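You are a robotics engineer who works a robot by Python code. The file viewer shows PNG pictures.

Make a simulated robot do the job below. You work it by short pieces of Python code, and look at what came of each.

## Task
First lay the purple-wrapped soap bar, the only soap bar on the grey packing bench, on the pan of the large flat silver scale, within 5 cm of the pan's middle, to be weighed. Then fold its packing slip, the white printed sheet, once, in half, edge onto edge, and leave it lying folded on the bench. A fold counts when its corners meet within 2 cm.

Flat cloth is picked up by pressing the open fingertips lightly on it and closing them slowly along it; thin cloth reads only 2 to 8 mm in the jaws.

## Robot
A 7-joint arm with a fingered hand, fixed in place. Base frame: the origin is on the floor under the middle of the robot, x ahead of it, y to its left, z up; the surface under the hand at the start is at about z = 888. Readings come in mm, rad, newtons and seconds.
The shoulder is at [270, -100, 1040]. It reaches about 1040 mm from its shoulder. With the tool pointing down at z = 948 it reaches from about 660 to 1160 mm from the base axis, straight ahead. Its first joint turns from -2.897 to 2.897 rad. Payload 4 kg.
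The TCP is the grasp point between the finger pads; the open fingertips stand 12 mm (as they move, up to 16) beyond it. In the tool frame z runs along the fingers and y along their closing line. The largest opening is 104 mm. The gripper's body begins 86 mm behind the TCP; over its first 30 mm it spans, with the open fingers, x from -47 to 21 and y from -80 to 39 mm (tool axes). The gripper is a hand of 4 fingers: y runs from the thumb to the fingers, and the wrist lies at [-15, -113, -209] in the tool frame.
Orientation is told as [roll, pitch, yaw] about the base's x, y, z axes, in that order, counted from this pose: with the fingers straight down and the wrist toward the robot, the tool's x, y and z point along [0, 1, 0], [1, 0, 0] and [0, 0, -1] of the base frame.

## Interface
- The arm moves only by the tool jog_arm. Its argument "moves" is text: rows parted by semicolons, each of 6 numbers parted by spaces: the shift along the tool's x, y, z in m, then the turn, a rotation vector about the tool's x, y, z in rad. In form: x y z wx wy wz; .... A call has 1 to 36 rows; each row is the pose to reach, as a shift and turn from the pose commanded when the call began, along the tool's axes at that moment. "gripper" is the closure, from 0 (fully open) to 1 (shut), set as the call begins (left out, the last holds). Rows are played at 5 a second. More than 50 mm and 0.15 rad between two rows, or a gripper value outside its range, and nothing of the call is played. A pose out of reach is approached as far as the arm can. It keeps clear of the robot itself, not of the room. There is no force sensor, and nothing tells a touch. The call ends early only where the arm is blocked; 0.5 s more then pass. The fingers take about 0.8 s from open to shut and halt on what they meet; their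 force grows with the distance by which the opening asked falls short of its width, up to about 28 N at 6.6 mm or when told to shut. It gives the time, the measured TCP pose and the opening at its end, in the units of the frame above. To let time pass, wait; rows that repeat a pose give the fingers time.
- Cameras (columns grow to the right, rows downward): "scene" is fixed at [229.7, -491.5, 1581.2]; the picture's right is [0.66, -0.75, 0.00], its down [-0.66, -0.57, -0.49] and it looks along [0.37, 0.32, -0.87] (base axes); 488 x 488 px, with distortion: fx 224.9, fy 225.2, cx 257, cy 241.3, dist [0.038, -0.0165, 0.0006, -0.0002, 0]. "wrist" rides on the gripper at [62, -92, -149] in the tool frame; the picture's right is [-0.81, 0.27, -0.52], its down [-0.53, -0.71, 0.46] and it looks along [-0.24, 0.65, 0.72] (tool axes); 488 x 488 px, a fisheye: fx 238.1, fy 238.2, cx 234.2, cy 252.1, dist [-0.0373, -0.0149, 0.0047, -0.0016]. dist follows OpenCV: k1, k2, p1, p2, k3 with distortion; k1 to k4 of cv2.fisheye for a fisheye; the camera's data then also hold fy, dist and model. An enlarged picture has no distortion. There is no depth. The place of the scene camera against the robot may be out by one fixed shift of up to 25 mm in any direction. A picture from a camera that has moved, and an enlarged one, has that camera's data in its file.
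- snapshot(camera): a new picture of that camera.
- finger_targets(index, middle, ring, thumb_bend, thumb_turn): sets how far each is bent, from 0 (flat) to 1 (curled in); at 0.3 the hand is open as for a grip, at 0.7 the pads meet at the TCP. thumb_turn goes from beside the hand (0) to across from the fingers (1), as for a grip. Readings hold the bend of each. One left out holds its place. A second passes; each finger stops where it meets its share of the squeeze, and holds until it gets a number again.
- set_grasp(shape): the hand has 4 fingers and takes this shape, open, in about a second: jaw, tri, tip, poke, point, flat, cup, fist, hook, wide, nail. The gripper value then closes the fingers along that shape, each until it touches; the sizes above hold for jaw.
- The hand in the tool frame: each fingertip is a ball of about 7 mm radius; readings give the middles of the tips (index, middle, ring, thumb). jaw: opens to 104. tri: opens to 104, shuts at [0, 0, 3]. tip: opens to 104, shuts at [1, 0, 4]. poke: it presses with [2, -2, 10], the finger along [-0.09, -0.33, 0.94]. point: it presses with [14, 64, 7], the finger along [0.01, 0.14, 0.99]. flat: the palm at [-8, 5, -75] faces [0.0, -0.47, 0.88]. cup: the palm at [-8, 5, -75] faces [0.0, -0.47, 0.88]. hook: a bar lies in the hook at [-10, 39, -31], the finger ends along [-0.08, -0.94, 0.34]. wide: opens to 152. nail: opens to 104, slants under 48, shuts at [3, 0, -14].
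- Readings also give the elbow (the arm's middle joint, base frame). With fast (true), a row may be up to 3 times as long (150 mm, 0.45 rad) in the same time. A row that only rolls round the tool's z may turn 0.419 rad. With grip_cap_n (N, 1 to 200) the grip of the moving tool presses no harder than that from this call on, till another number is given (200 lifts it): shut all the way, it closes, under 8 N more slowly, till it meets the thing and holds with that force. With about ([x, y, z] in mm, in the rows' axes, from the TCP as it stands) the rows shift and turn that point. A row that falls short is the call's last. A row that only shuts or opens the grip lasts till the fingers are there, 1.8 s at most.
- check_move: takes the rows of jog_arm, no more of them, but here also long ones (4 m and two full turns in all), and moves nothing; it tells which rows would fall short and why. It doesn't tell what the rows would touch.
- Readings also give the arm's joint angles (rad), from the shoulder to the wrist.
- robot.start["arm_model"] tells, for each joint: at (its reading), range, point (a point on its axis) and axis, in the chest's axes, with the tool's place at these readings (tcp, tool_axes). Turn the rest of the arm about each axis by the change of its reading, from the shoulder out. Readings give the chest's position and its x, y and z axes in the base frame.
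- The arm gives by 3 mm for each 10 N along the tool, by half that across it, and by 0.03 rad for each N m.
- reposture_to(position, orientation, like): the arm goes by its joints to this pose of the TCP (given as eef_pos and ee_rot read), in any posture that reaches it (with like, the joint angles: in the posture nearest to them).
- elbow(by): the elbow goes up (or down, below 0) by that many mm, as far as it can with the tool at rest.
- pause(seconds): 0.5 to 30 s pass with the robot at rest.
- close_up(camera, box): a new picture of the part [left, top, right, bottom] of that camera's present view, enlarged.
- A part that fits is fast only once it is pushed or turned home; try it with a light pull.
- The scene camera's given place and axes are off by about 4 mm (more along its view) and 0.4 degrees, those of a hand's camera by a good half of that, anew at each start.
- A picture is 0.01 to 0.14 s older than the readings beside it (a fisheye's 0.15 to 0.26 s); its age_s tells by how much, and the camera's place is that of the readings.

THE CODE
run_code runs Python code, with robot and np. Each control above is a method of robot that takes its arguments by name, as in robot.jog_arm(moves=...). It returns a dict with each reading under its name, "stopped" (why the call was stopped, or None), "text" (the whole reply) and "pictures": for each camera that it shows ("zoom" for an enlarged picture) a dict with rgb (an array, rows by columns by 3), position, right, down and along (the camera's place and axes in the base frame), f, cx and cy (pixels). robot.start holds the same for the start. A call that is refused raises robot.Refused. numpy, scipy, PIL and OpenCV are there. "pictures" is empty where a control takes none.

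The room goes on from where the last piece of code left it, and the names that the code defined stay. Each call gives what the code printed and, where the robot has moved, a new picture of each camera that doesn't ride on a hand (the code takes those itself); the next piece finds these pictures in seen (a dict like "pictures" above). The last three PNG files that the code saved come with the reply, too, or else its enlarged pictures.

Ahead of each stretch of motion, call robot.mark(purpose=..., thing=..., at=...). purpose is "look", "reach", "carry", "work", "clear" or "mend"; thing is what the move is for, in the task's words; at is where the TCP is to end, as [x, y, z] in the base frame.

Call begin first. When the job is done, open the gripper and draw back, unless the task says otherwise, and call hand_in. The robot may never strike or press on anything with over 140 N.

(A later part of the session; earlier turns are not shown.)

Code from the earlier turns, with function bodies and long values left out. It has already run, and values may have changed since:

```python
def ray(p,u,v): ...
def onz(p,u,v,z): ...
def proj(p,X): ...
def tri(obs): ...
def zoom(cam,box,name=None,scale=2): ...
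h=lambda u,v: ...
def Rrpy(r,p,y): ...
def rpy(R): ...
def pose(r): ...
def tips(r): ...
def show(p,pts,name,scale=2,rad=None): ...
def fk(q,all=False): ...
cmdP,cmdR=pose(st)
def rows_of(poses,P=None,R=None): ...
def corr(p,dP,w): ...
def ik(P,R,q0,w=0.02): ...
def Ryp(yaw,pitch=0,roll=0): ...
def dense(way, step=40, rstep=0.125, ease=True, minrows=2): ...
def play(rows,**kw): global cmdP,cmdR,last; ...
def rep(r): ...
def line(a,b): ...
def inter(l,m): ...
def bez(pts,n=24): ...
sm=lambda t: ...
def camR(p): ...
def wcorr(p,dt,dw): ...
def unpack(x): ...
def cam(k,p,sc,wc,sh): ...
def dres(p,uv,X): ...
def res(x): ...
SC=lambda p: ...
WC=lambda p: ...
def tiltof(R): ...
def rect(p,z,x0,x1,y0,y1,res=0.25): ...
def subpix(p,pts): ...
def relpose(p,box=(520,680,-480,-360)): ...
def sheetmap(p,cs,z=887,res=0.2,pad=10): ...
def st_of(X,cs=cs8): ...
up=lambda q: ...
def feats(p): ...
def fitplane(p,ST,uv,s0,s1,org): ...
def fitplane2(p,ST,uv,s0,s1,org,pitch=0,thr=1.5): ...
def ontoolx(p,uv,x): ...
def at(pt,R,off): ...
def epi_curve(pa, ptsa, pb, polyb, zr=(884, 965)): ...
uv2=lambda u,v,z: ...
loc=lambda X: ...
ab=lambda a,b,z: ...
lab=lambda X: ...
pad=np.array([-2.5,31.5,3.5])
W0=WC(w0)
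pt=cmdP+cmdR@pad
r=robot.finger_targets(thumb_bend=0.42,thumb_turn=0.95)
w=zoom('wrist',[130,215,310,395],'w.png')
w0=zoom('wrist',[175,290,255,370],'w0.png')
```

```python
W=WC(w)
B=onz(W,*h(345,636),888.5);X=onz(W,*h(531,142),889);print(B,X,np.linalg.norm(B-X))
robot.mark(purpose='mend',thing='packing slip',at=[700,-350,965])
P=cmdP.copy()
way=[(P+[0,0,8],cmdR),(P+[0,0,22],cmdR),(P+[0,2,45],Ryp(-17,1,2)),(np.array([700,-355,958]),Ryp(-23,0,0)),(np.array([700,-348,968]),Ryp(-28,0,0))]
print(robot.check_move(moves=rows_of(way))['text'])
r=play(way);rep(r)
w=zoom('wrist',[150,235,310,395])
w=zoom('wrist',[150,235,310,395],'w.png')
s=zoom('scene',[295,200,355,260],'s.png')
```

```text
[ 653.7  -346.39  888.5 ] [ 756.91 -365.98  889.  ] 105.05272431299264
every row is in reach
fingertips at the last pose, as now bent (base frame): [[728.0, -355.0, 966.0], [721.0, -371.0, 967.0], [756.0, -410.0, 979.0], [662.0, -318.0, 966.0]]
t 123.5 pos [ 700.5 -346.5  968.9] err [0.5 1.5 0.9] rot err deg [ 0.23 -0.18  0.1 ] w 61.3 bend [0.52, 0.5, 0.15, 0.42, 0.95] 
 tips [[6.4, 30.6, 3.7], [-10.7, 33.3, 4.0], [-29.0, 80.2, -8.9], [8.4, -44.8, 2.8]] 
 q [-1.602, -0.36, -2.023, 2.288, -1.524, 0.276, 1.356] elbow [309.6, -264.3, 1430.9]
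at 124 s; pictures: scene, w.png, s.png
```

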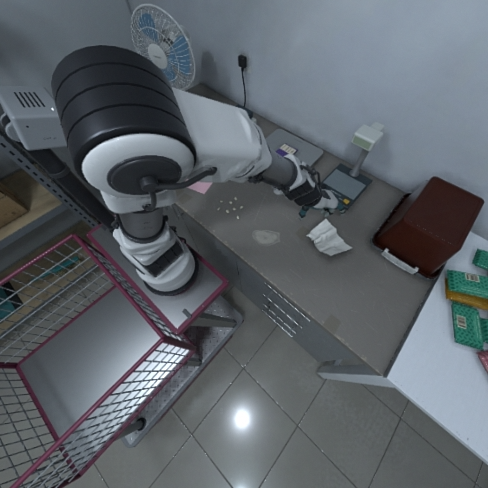

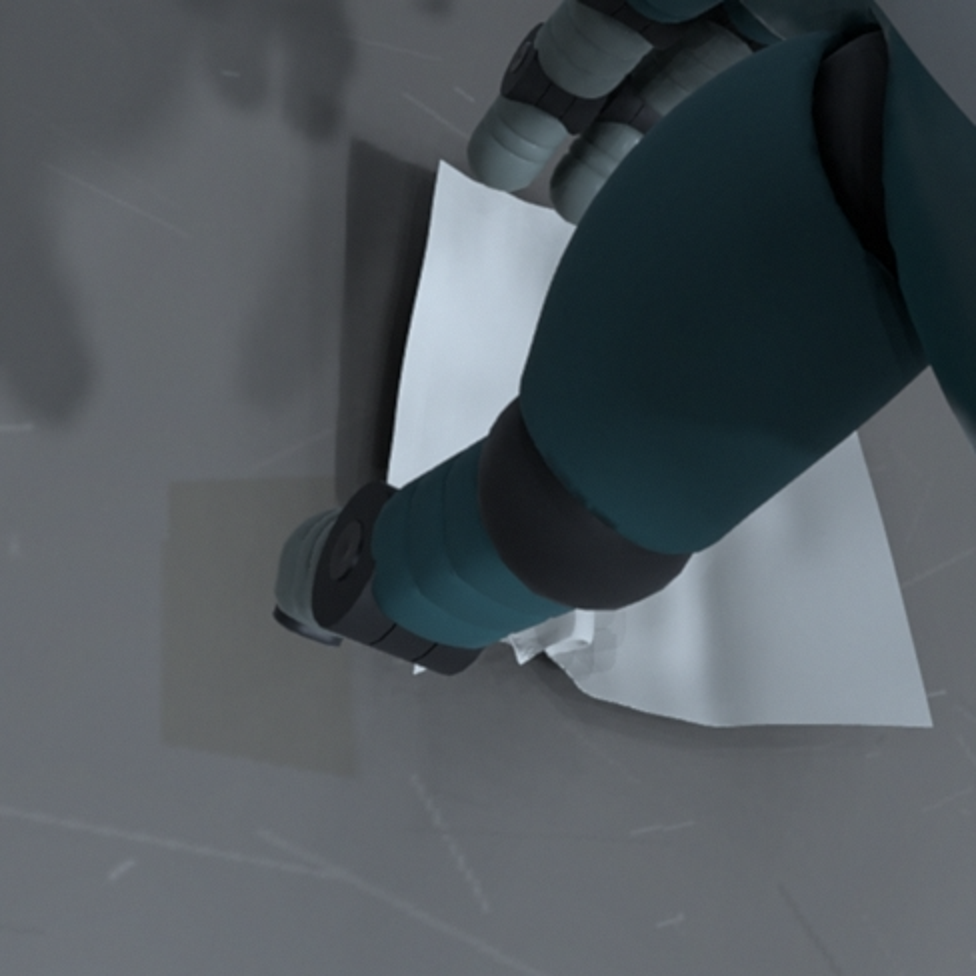

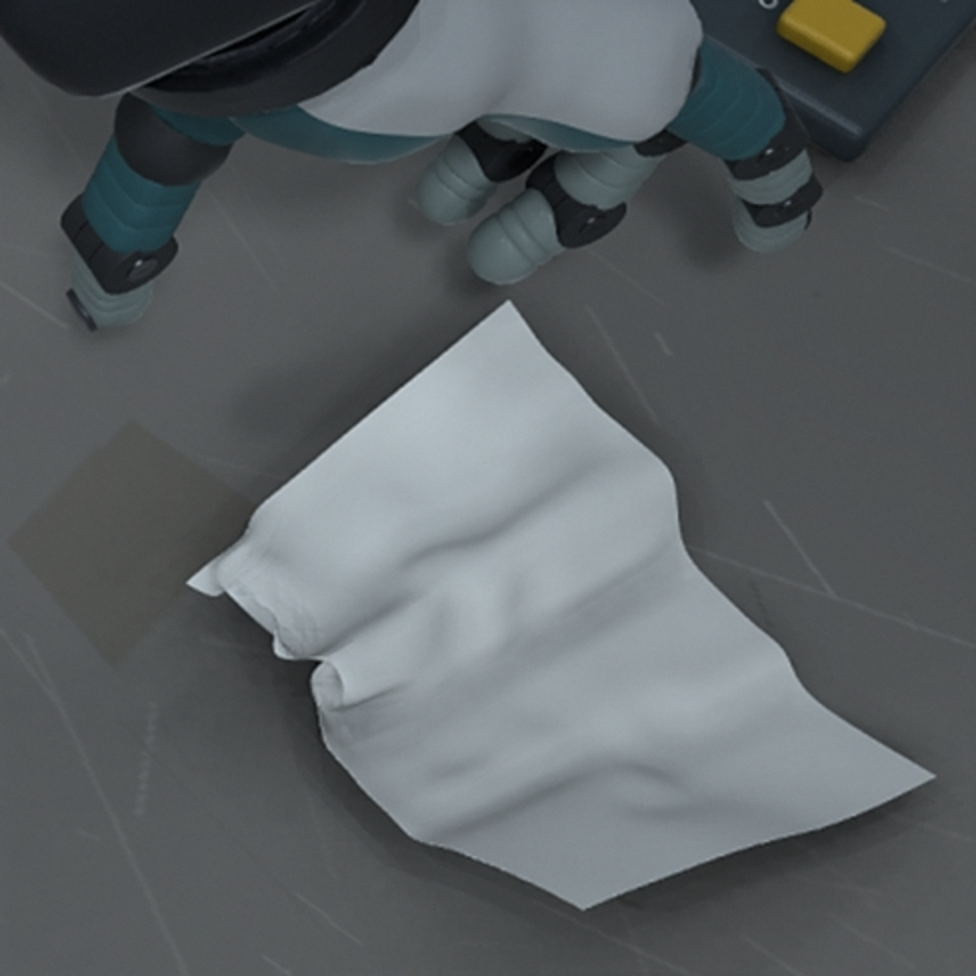

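```python
W=WC(w);S=SC(s)
C={}
C['BR']=tri([(W,*h(440,159)),(S,*h(509,299))])
C['BL']=tri([(W,*h(413,675)),(S,*h(186,584))])
C['TL']=tri([(W,*h(933,727)),(S,*h(583,910))])
C['kinkL']=tri([(W,*h(715,725)),(S,*h(412,836))])
C['v']=tri([(W,*h(585,692)),(S,*h(325,745))])
C['p1']=tri([(W,*h(520,665)),(S,*h(277,652))])
for k,v in C.items():print(k,v[0].round(1),np.round(v[1],2))
print([onz(S,*h(936,776),z) for z in (890,900,910)])
w1=zoom('wrist',[210,315,270,375],'w1.png')
s1=zoom('scene',[304,228,326,250],'s1.png')
```

```text
BR [ 753.2 -370.5  917.6] [0.35 0.35]
BL [ 653.4 -358.   907.9] [0.31 0.31]
TL [ 630.6 -462.9  930.2] [0.49 0.49]
kinkL [ 636.8 -426.8  905.6] [0.65 0.65]
v [ 646.5 -400.7  898.9] [0.53 0.53]
p1 [ 652.9 -381.5  906.9] [0.12 0.12]
[array([ 730.18, -499.42,  890.  ]), array([ 723.05, -499.32,  900.  ]), array([ 715.91, -499.23,  910.  ])]
at 124 s; pictures: w1.png, s1.png
```

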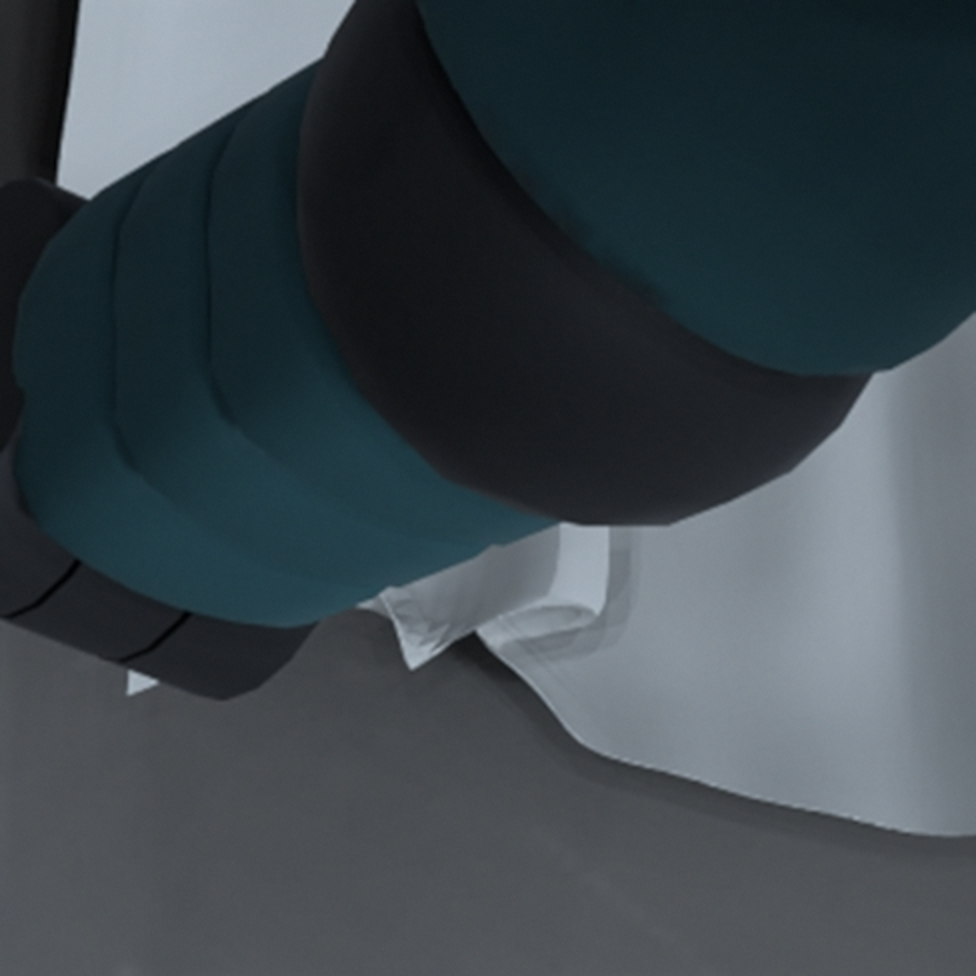

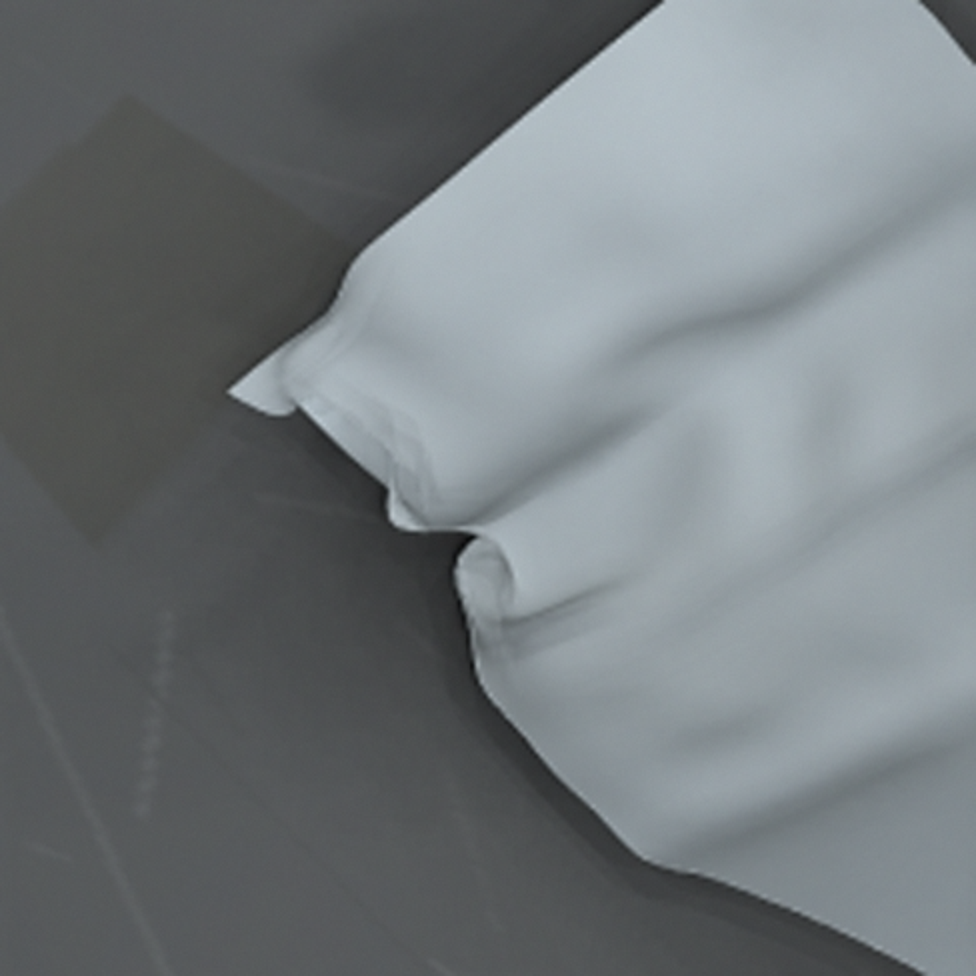

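```python
W1=WC(w1);S1=SC(s1)
for nm,a,b in [('nose',(598,612),(513,590)),('inner',(477,633),(458,570)),('top',(560,604),(490,535)),('p1',(415,668),(392,520)),('v',(585,745),(480,680))]:
    X,e=tri([(W1,*h(*a)),(S1,*h(*b))]);print(nm,X.round(1),np.round(e,2))
v=np.array([646.5,-400.7]);es=np.array([-0.36,-0.933]);et=np.array([0.933,-0.36])
padxy=v+46*es+22*et;print(padxy)
Rt=Ryp(-101,1.5,2)
Pt,_=at([*padxy,896],Rt,pad);print(Pt)
way=dense([(Pt+[0,0,55],Rt)],step=35,rstep=0.2)
print(len(way));print(robot.check_move(moves=rows_of(way+[(Pt,Rt)]))['text'])
print([ (j['range']) for j in robot.start['arm_model']['joints']] if 'joints' in robot.start['arm_model'] else robot.start['arm_model'])
```

```text
nose [ 654.6 -397.4  907.5] [0.89 0.89]
inner [ 654.9 -390.2  902.7] [0.23 0.23]
top [ 655.7 -391.8  911.7] [0.33 0.33]
p1 [ 652.8 -381.6  907.1] [0.43 0.43]
v [ 646.4 -400.   900.1] [0.42 0.42]
[ 650.47 -451.54]
[ 658.79 -421.17  900.41]
9
every row is in reach
fingertips at the last pose, as now bent (base frame): [[658.0, -451.0, 897.0], [641.0, -451.0, 897.0], [614.0, -493.0, 908.0], [675.0, -377.0, 900.0]]
{'at': [-0.00367, -0.61348, 0.37507, 2.34014, -0.02042, 0.77039, 0.39235], 'range': [[-2.86234, 2.86234], [-1.46608, 2.05949], [-2.56563, 2.56563], [0.03491, 2.56563], [-2.86234, 2.86234], [-2.00713, 2.00713], [-3.00197, 3.00197]], 'point': [[-1.0, -99.5, -142.9], [-1.2, -99.4, 1.1], [-74.5, -99.6, 105.0], [-215.3, -85.3, 369.0], [-96.9, -43.0, 385.4], [145.1, 25.1, 338.6], [187.4, 25.1, 282.8]], 'axis': [[0.0012, -0.0006, -1.0], [-0.0037, 1.0, -0.0006], [-0.5766, -0.0017, 0.817], [-0.3027, 0.9293, -0.2117], [0.9463, 0.2666, -0.183], [-0.305, 0.9239, -0.2312], [0.6042, 0.0, -0.7968]], 'slides': [False, False, False, False, False, False, False], 'tcp': [259.2, 40.1, 129.7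], 'tool_axes': [[-0.0004, 1.0, -0.0002], [1.0, 0.0004, 0.003], [0.003, -0.0002, -1.0]]}
at 124 s; pictures: scene
```

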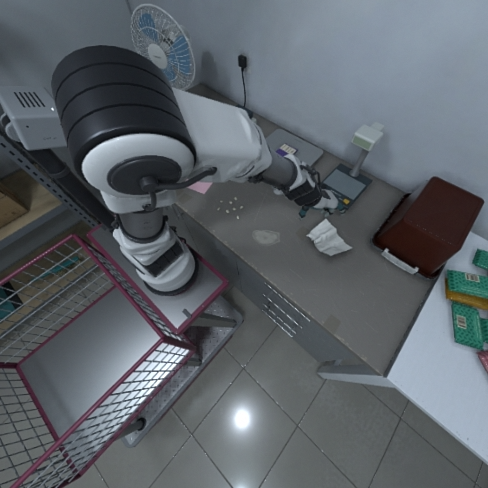

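```python
padxy=v+42*es+22*et
Pt,_=at([*padxy,896],Rt,pad)
robot.mark(purpose='mend',thing='packing slip',at=[float(x) for x in Pt.round()])
r=robot.finger_targets(thumb_bend=0.71,thumb_turn=1.0);last=r
way=dense([(Pt+[8,12,58],Ryp(-85,1,1)),(Pt+[0,0,42],Rt)],step=35,rstep=0.15)
r=play(way);rep(r);print(tips(r))
w=zoom('wrist',[150,215,330,395])
w=zoom('wrist',[150,215,330,395],'w.png')
s=zoom('scene',[295,205,355,265],'s.png')
```

```text
t 127.4 pos [ 658.9 -416.5  944.1] err [-1.33  0.94  1.69] rot err deg [ 0.11  0.03 -0.01] w 21.3 bend [0.52, 0.5, 0.15, 0.71, 1.0] 
 tips [[6.4, 30.6, 3.7], [-10.7, 33.3, 4.0], [-29.0, 80.2, -8.9], [1.2, -5.2, 1.4]] 
 q [-1.878, -0.49, -2.192, 2.152, -1.293, 1.049, 2.29] elbow [367.9, -300.3, 1402.2]
[[ 659.48 -447.67  939.76]
 [ 642.2  -447.04  938.81]
 [ 614.8  -489.82  949.76]
 [ 661.12 -411.6   942.89]]
at 127 s; pictures: scene, w.png, s.png
```

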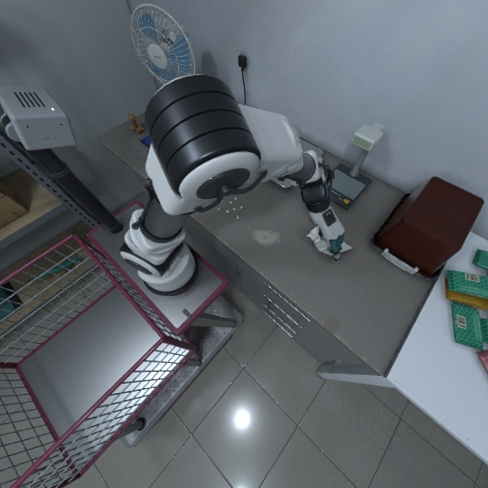

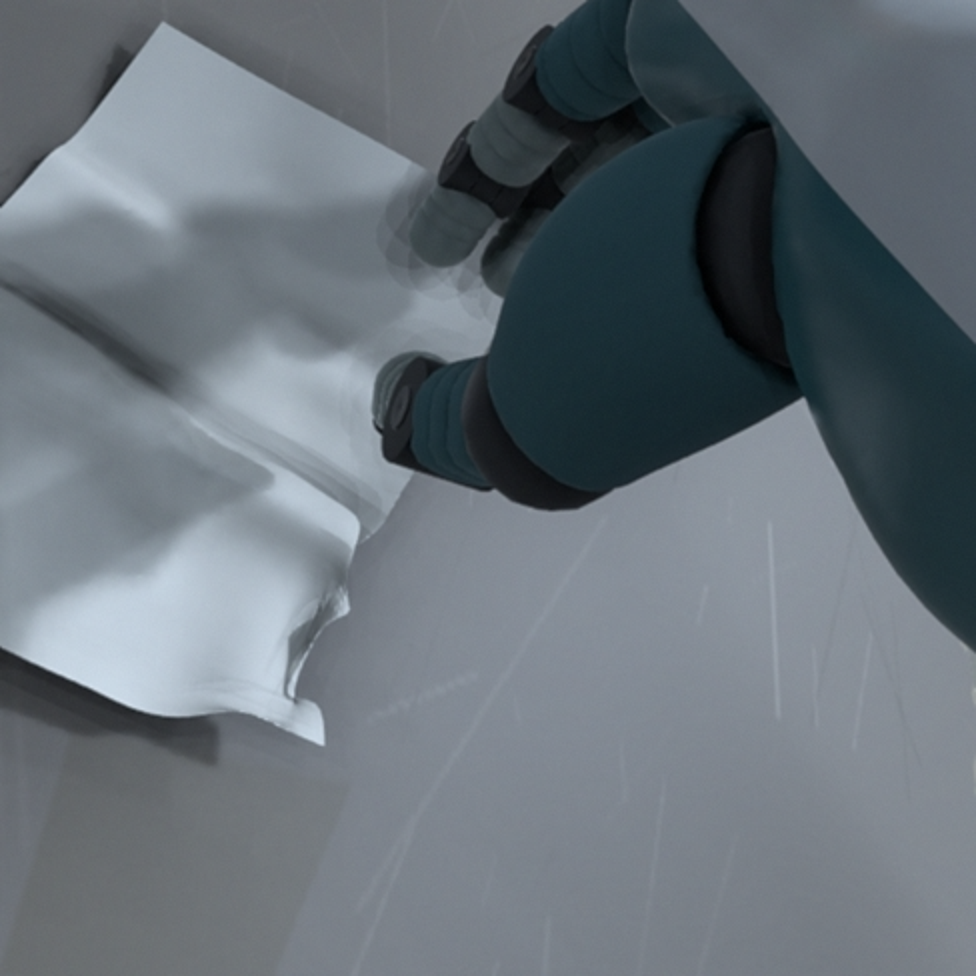

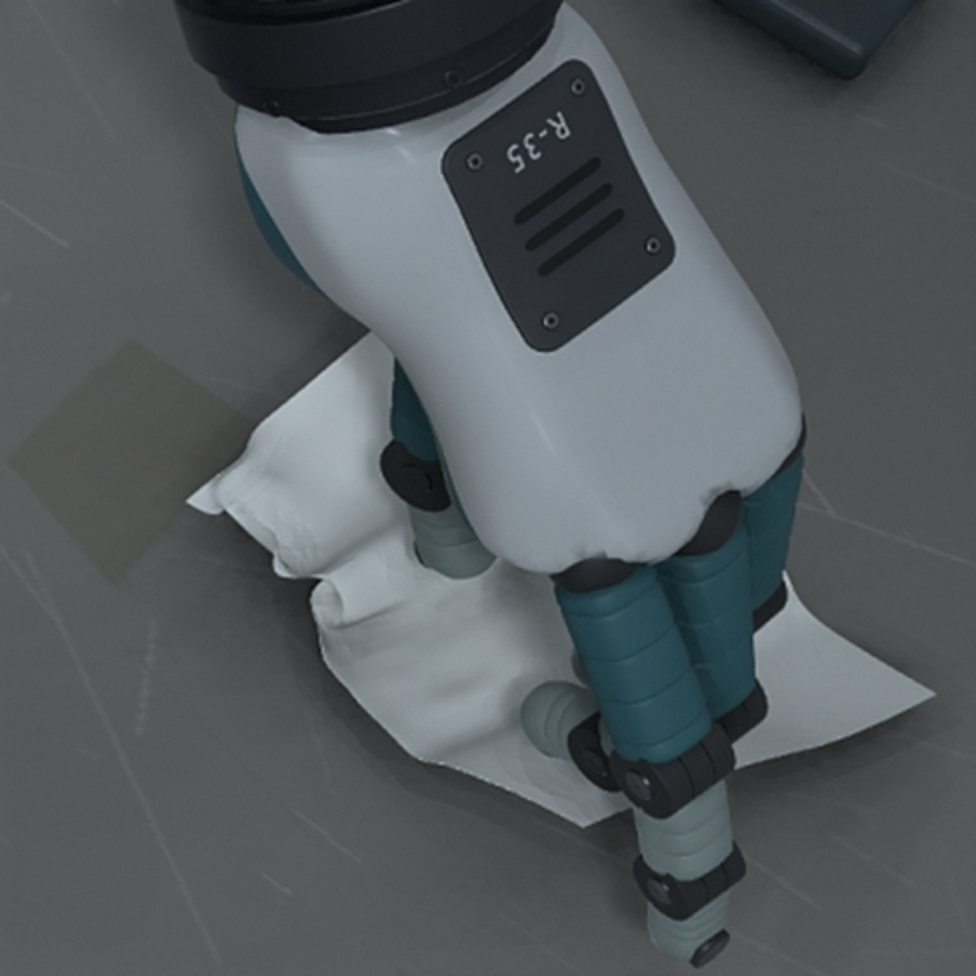

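```python
W=WC(w);S=SC(s)
T=tips(last)
pts=[[T[i][0],T[i][1],z] for i,z in ((0,912),(1,915),(3,897))]
path=[list(np.array([661.1,-411.6,897])+k*10*np.array([0.19,0.98,0])) for k in range(1,7)]
show(W,pts+path,'a.png',rad=3);show(S,pts+path,'b.png',rad=3)
for nm,a,b in [('TR',(163,22),(936,694)),('BL',(325,746),(186,502)),('top',(352,515),(325,582))]:
    X,e=tri([(W,*h(*a)),(S,*h(*b))]);print(nm,X.round(1),np.round(e,2))
```

```text
TR [ 721.4 -498.8  901.4] [0.72 0.72]
BL [ 652.3 -358.   909.4] [0.12 0.12]
top [ 655.2 -393.9  912.4] [2.85 2.85]
at 127 s; pictures: a.png, b.png
```

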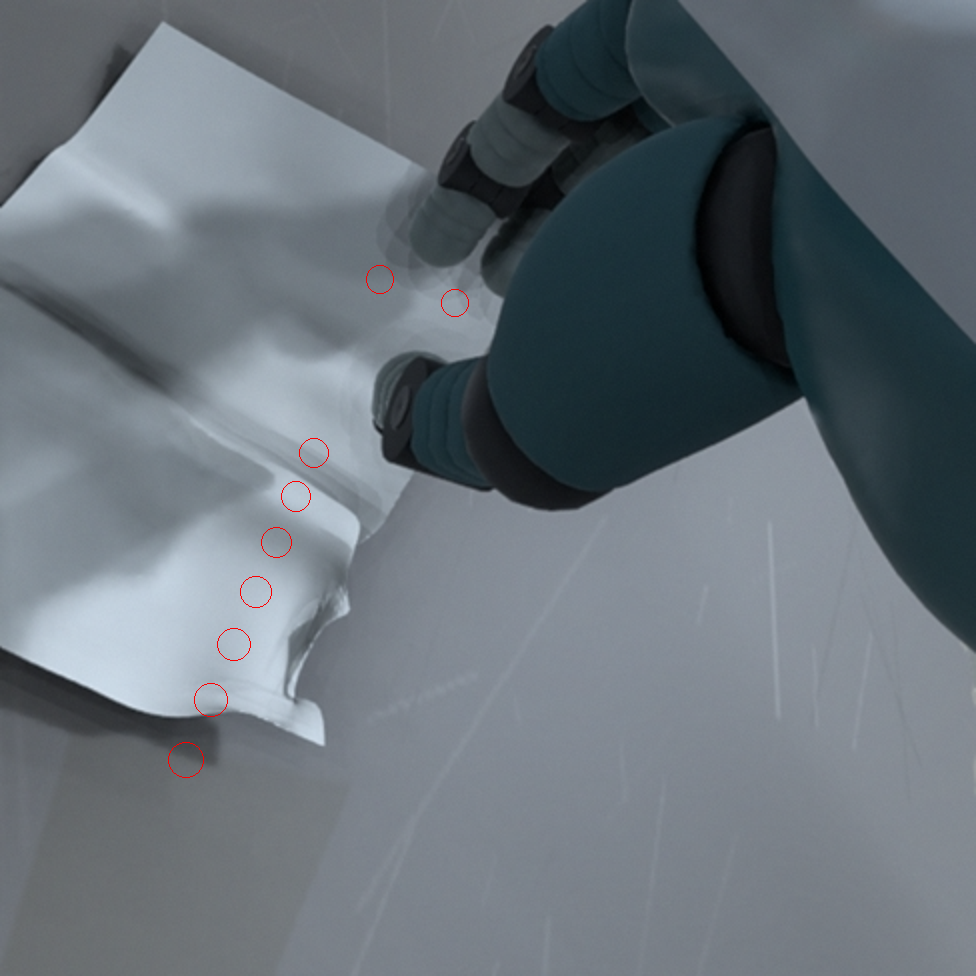

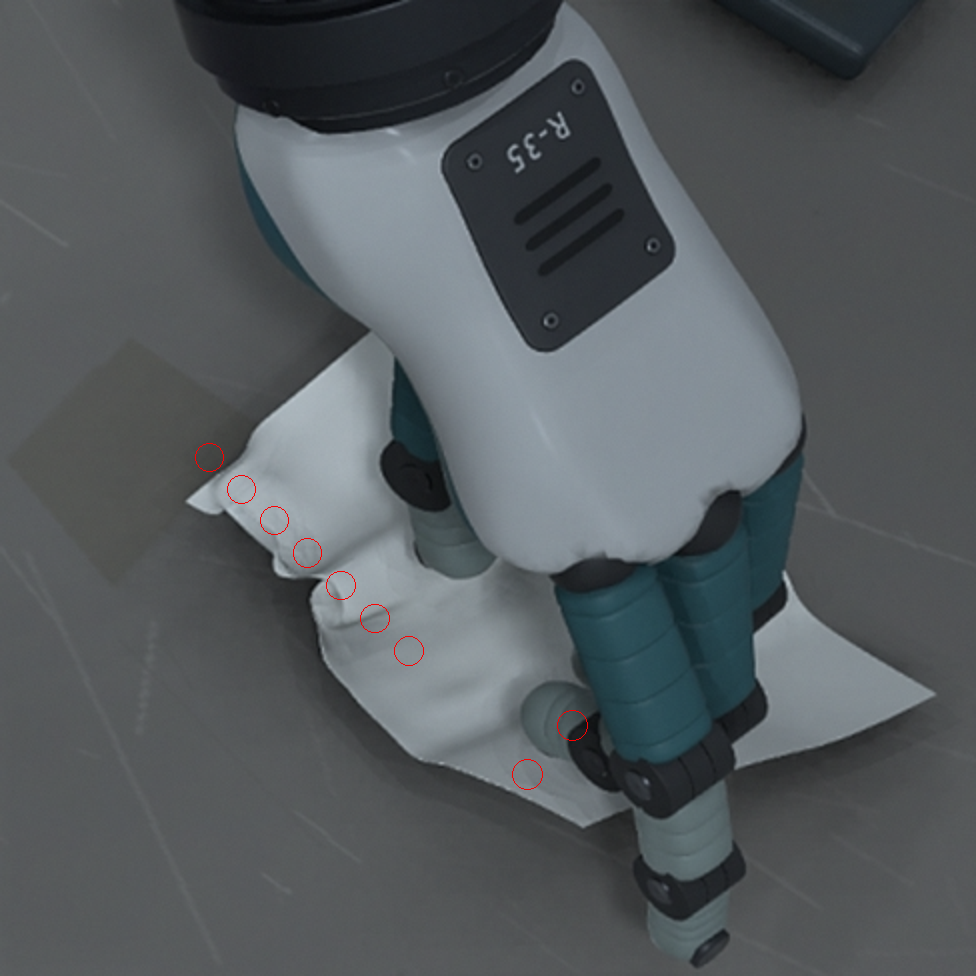

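```python
Pt2=Pt+np.array([-0.5,-3.5,0])
robot.mark(purpose='mend',thing='packing slip',at=[float(x) for x in Pt2.round()])
way=[(Pt2+[0,0,z],Rt) for z in (35,25,15,7,1,-3,-5)]
r=play(way);rep(r);print(tips(r))
w=zoom('wrist',[150,215,330,395])
w=zoom('wrist',[150,215,330,395],'w.png')
s=zoom('scene',[295,205,355,265],'s.png')
```

```text
t 129.3 pos [ 657.7 -421.3  900.3] err [-2.03 -0.36  4.89] rot err deg [-0.43  0.25  0.11] w 21.3 bend [0.52, 0.51, 0.15, 0.71, 1.0] 
 tips [[6.1, 30.1, 4.4], [-10.3, 32.2, 4.1], [-29.0, 80.2, -8.9], [1.2, -5.2, 1.4]] 
 q [-1.887, -0.618, -2.19, 2.176, -1.442, 1.098, 2.419] elbow [384.8, -341.5, 1372.6]
[[ 658.15 -451.96  895.56]
 [ 641.65 -450.91  895.29]
 [ 613.77 -494.65  906.82]
 [ 659.91 -416.41  899.03]]
at 129 s; pictures: scene, w.png, s.png
```

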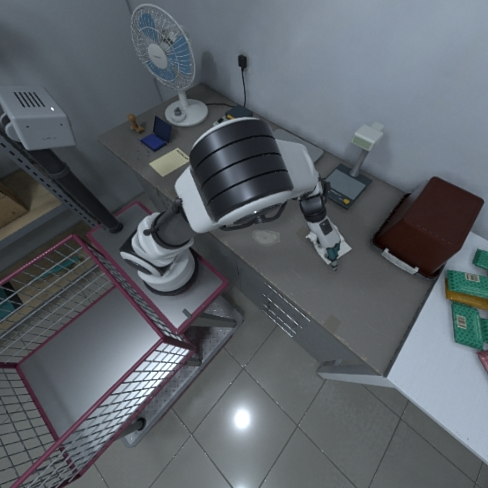

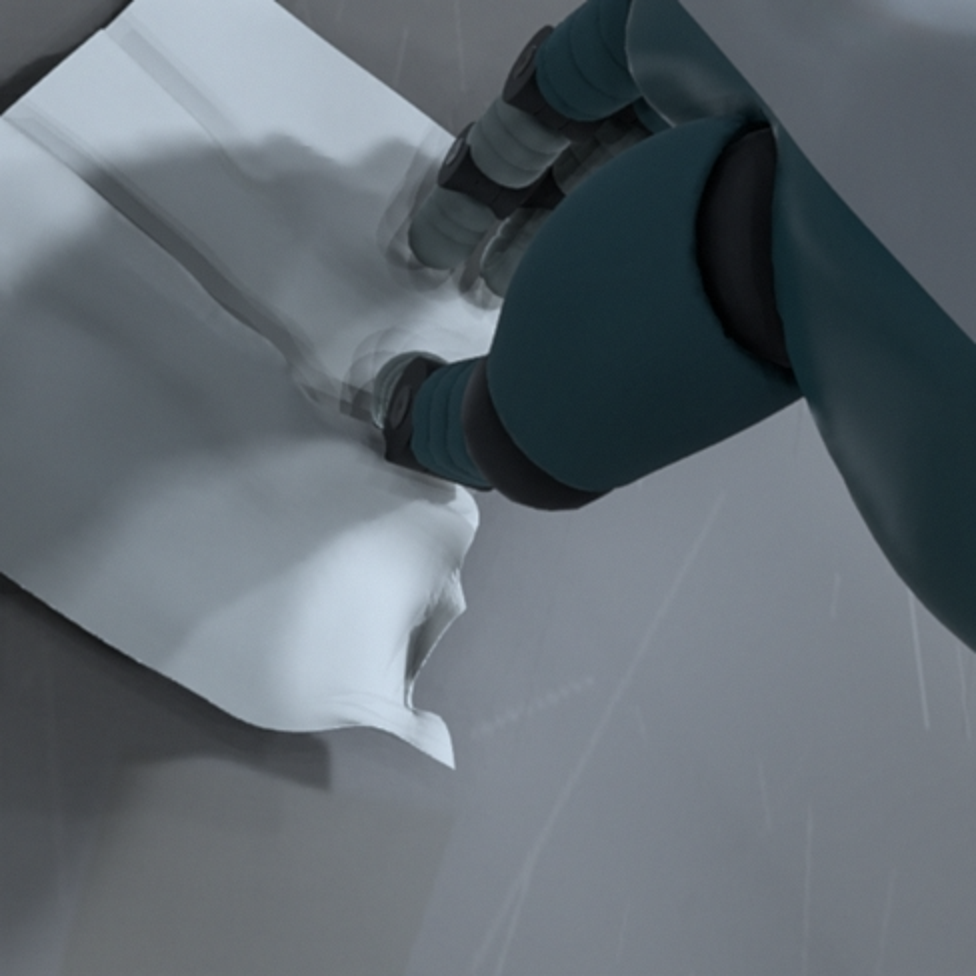

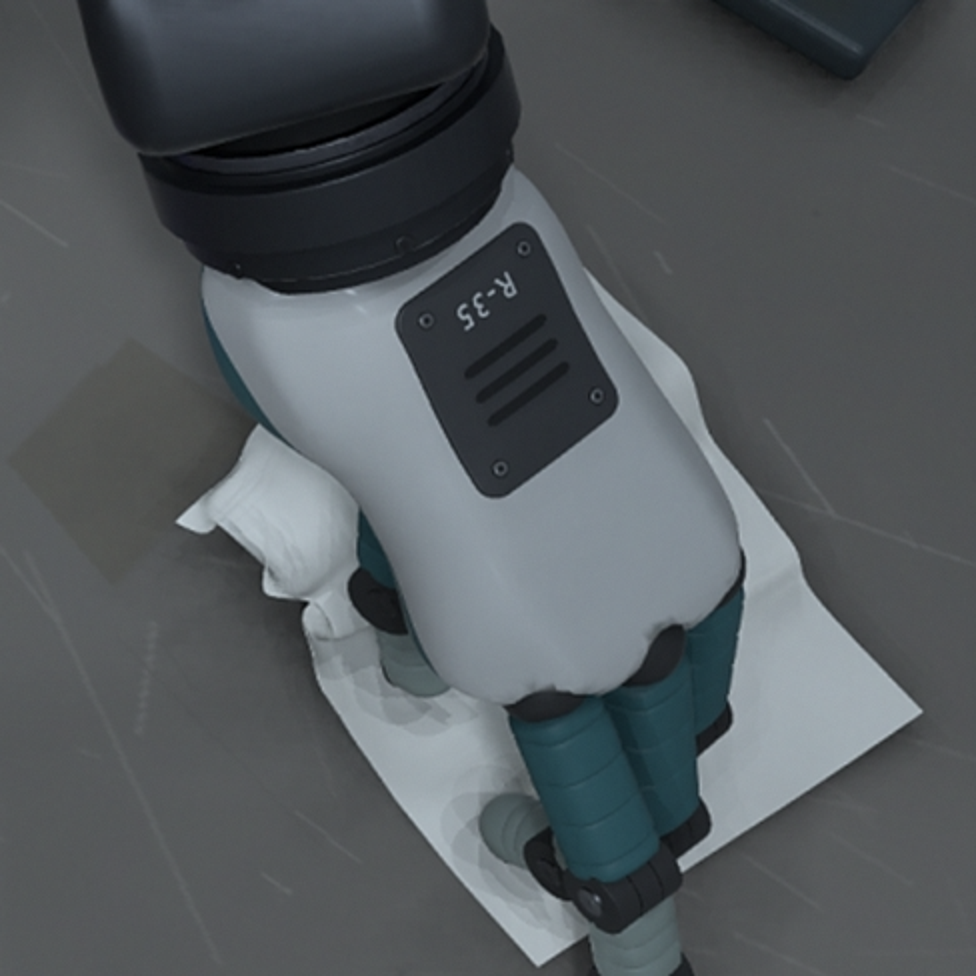

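```python
robot.mark(purpose='mend',thing='packing slip',at=[658,-421,900])
pt=cmdP+cmdR@pad
r=play([at(pt+[0,0,-2.5],Ryp(-101,1.8,2),pad),at(pt+[0,0,-5],Ryp(-101,2.1,2),pad)])
r=robot.finger_targets(thumb_bend=0.48);last=r
rep(r);print(tips(r))
w=zoom('wrist',[150,235,330,415])
w=zoom('wrist',[150,235,330,415],'w.png')
s=zoom('scene',[295,205,355,265],'s.png')
```

```text
t 131.8 pos [ 659.2 -422.4  900.1] err [-0.52 -1.41  9.36] rot err deg [-1.25  0.06 -0.02] w 49.6 bend [0.53, 0.52, 0.15, 0.49, 1.0] 
 tips [[6.2, 28.9, 3.4], [-10.7, 31.4, 3.3], [-29.0, 80.2, -8.9], [-0.5, -35.1, 1.6]] 
 q [-1.888, -0.621, -2.192, 2.175, -1.449, 1.1, 2.429] elbow [383.4, -341.8, 1370.7]
[[ 659.9  -451.93  896.5 ]
 [ 642.84 -451.15  895.93]
 [ 615.08 -495.63  906.69]
 [ 665.48 -387.84  899.01]]
at 132 s; pictures: scene, w.png, s.png
```

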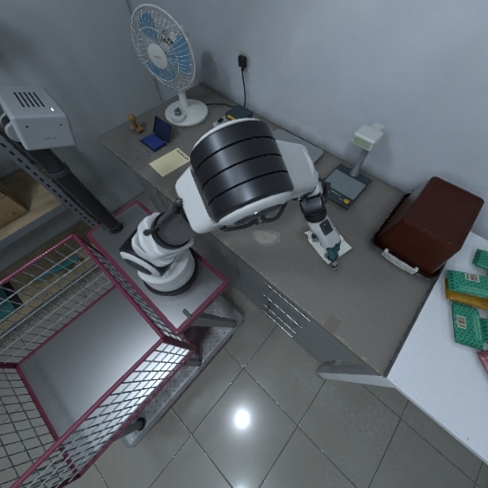

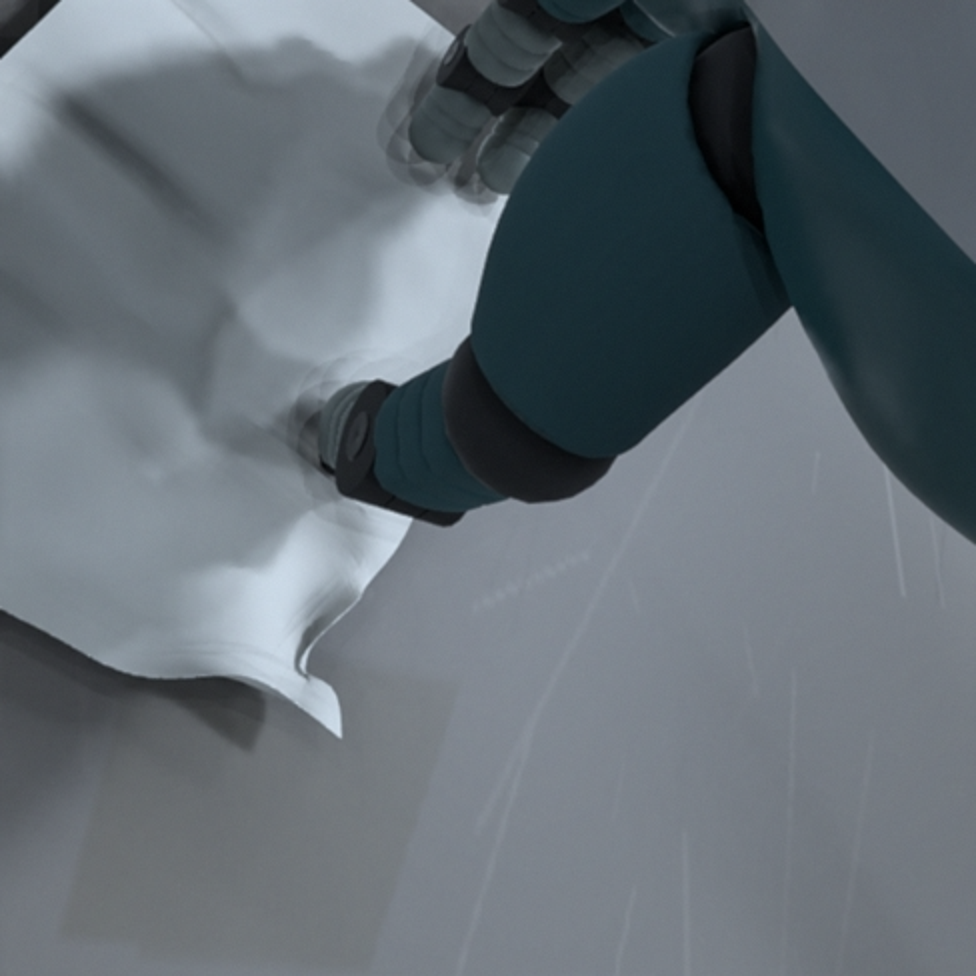

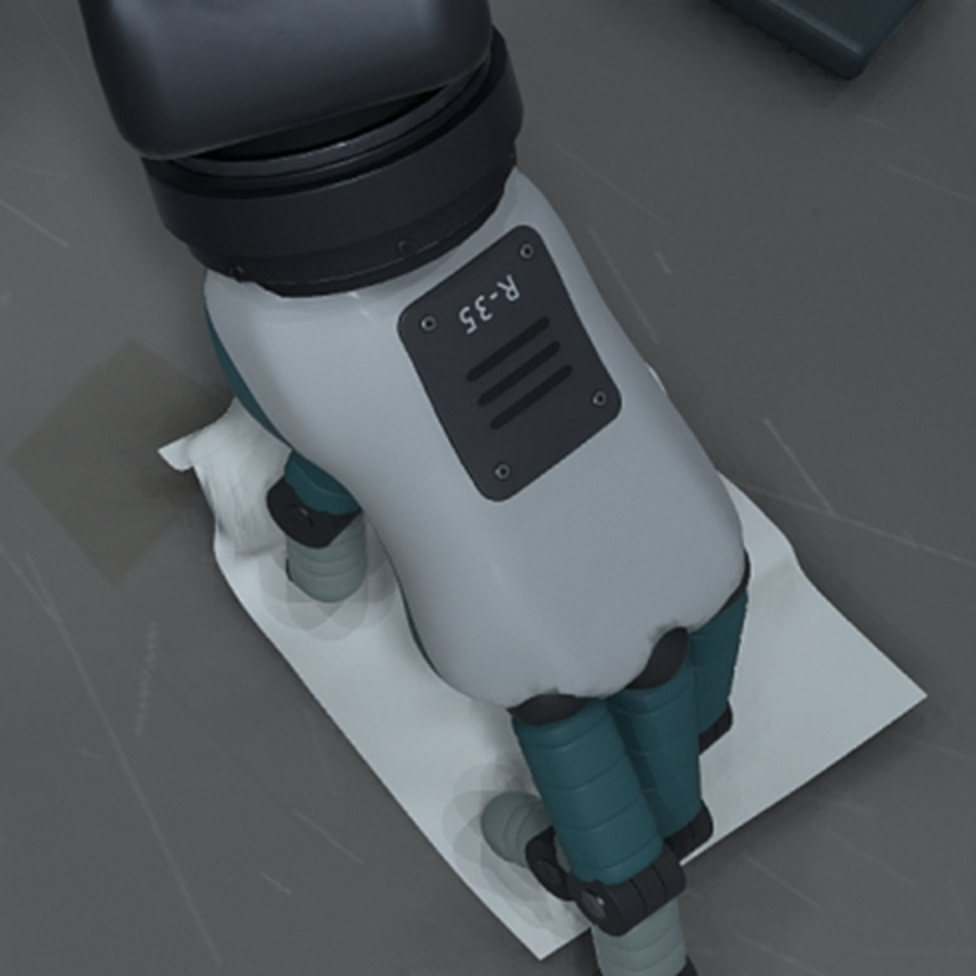

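```python
pt=cmdP+cmdR@pad
r=play([at(pt,Ryp(-101,0.6,2),pad)])
r=robot.finger_targets(thumb_bend=0.18);last=r
rep(r);print(tips(r))
w=zoom('wrist',[130,255,310,435])
w=zoom('wrist',[130,255,310,435],'w.png')
s=zoom('scene',[295,205,355,265],'s.png')
```

```text
t 133.5 pos [ 660.1 -420.2  898.3] err [0.36 0.68 8.39] rot err deg [-0.55 -0.31 -0.01] w 81.3 bend [0.54, 0.53, 0.15, 0.27, 0.95] 
 tips [[5.4, 29.2, 3.0], [-11.1, 31.0, 2.6], [-29.0, 80.2, -8.9], [4.9, -67.2, -0.6]] 
 q [-1.901, -0.623, -2.197, 2.18, -1.463, 1.108, 2.449] elbow [388.5, -339.8, 1373.5]
[[ 659.94 -449.91  895.47]
 [ 643.4  -448.53  895.17]
 [ 615.97 -493.33  905.81]
 [ 677.72 -355.17  899.24]]
at 134 s; pictures: scene, w.png, s.png
```

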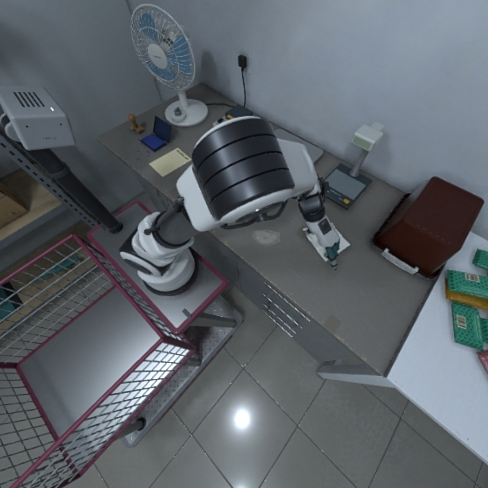

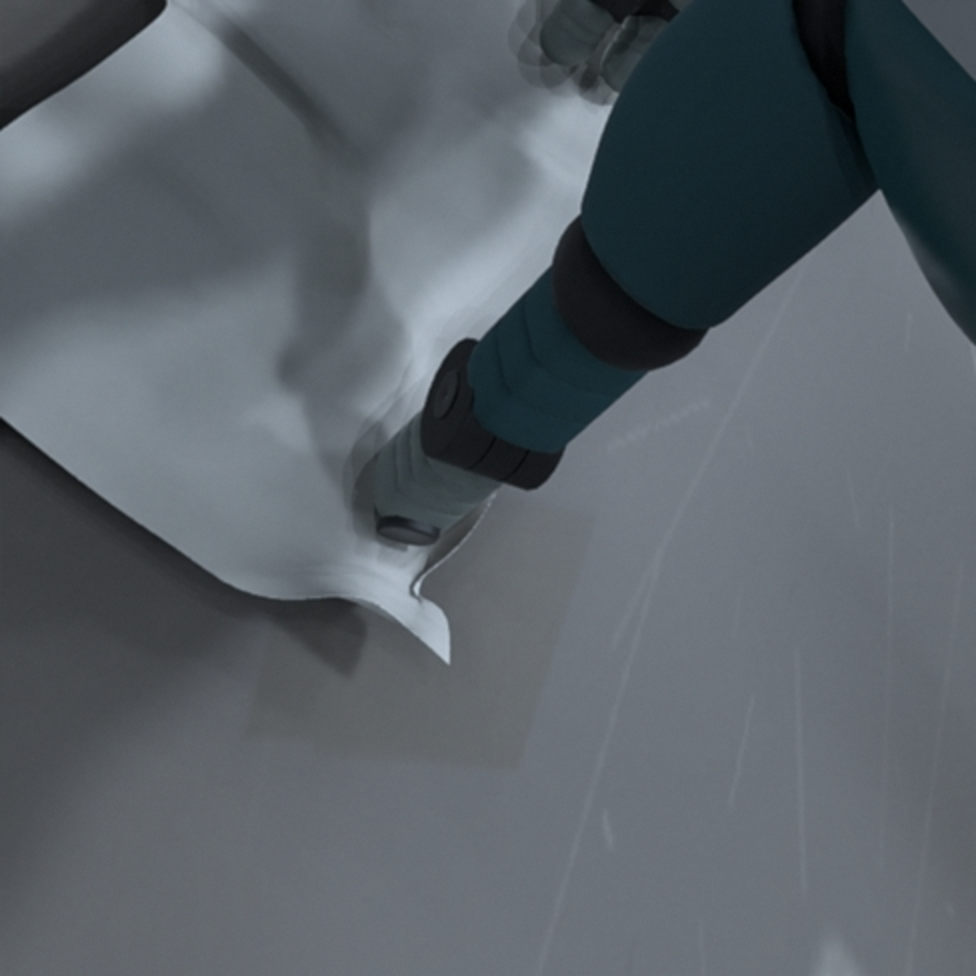

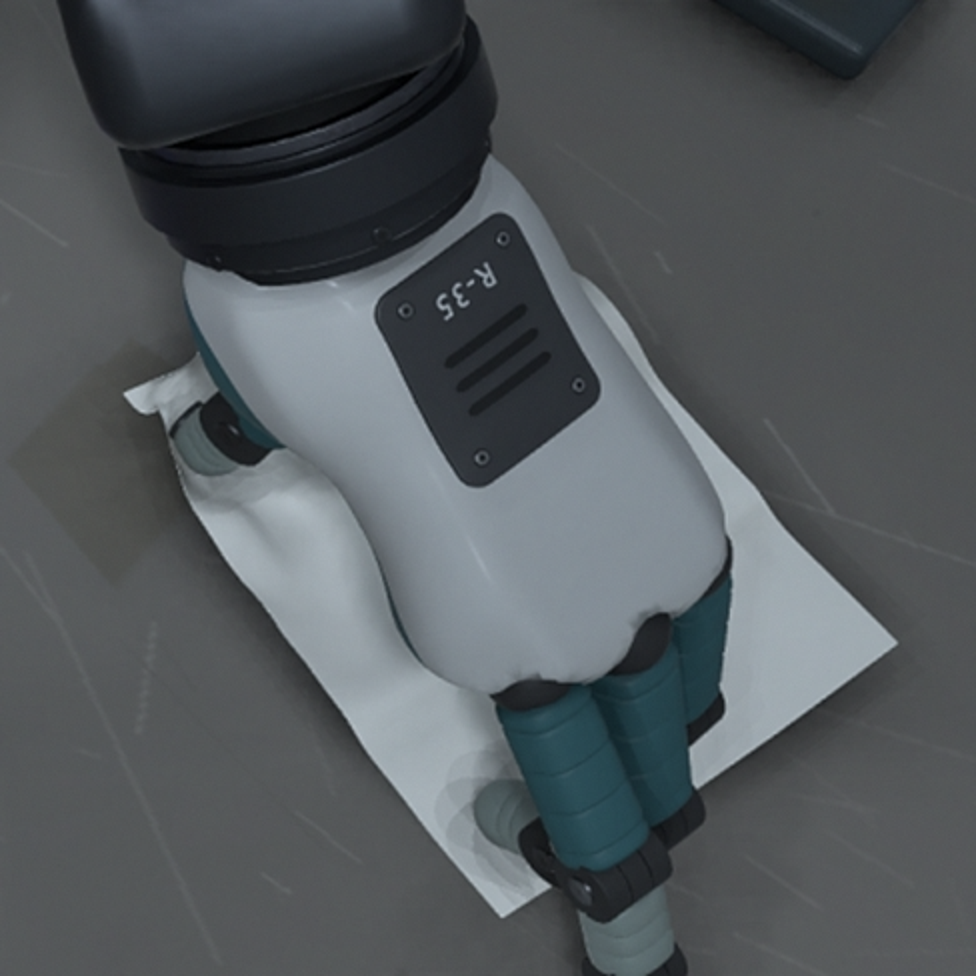

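```python
robot.mark(purpose='mend',thing='packing slip',at=[708,-418,990])
P=cmdP.copy()
way=[(P+[0,0,8],cmdR),(P+[0,0,22],cmdR),(P+[4,0,48],Ryp(-103,0,1)),(np.array([682,-419,968]),Ryp(-106,0,0)),(np.array([701,-418,985]),Ryp(-109,0,0)),(np.array([708,-418,990]),Ryp(-110,0,0))]
r=play(way);rep(r)
w=zoom('wrist',[150,225,330,405])
w=zoom('wrist',[150,225,330,405],'w.png')
s=zoom('scene',[295,205,355,265],'s.png')
```

```text
t 135.3 pos [ 705.3 -416.8  990.3] err [-2.7  1.2  0.3] rot err deg [ 0.12 -0.17  0.05] w 84.9 bend [0.52, 0.5, 0.15, 0.17, 1.0] 
 tips [[6.5, 31.2, 3.9], [-11.7, 33.0, 3.6], [-29.0, 80.2, -8.9], [0.1, -68.5, -2.1]] 
 q [-1.967, -0.571, -2.136, 1.918, -1.173, 1.335, 2.269] elbow [397.9, -312.3, 1382.1]
at 135 s; pictures: scene, w.png, s.png
```

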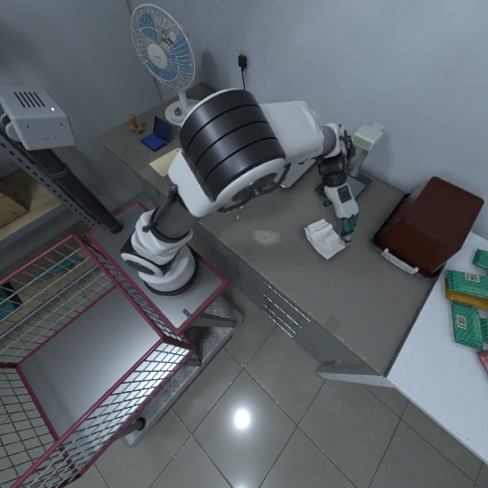

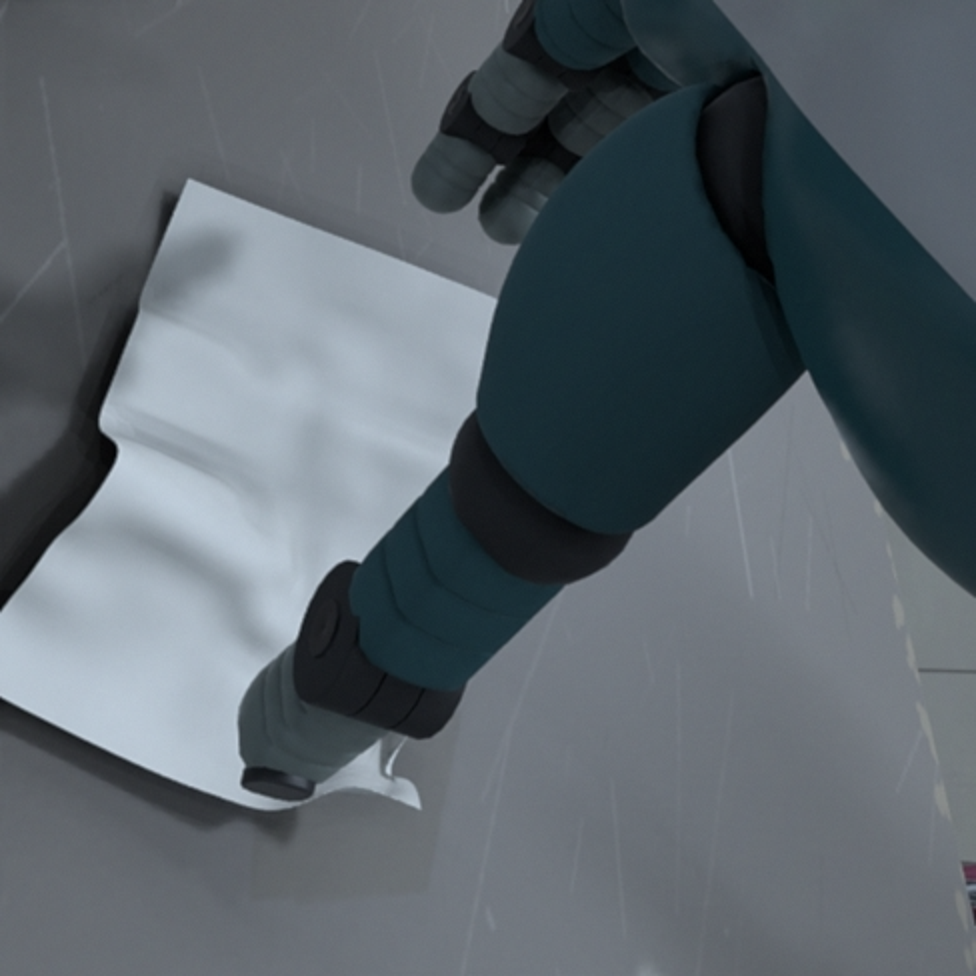

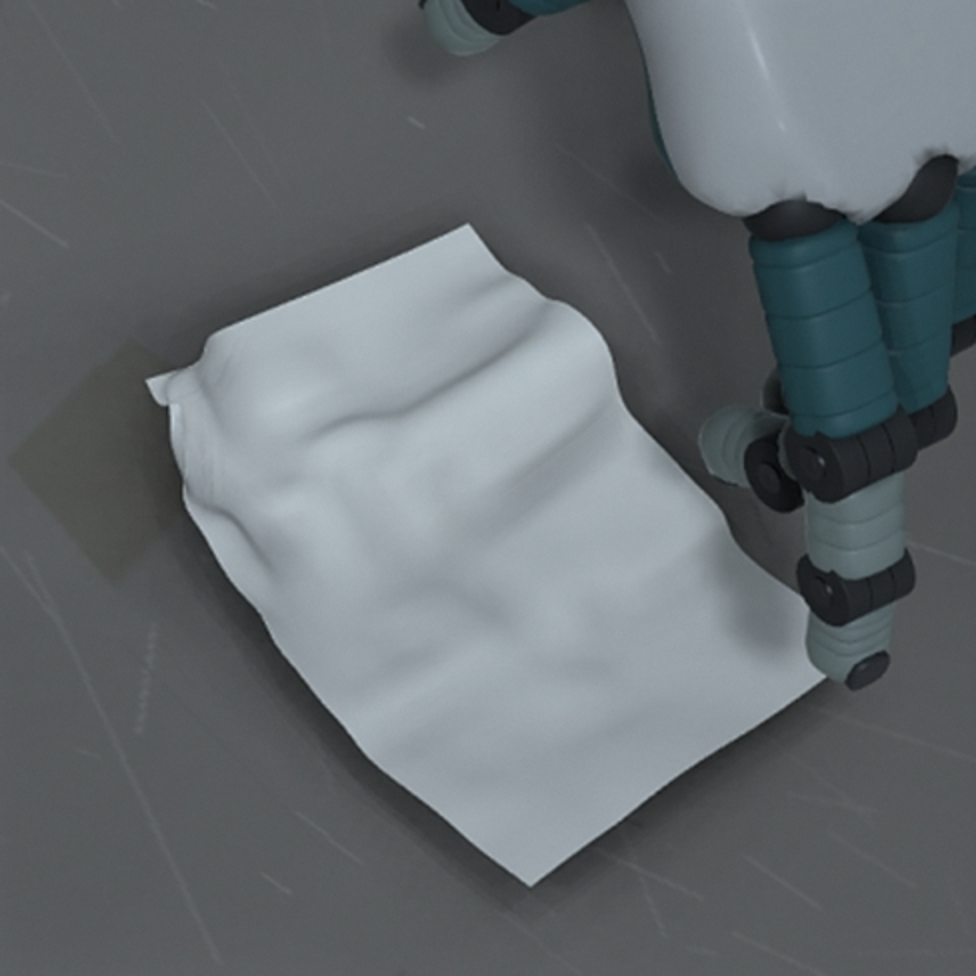

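```python
w2=zoom('wrist',[125,240,290,405],'w2.png')
s2=zoom('scene',[300,215,350,265],'s2.png')
```

```text
at 135 s; pictures: w2.png, s2.png
```

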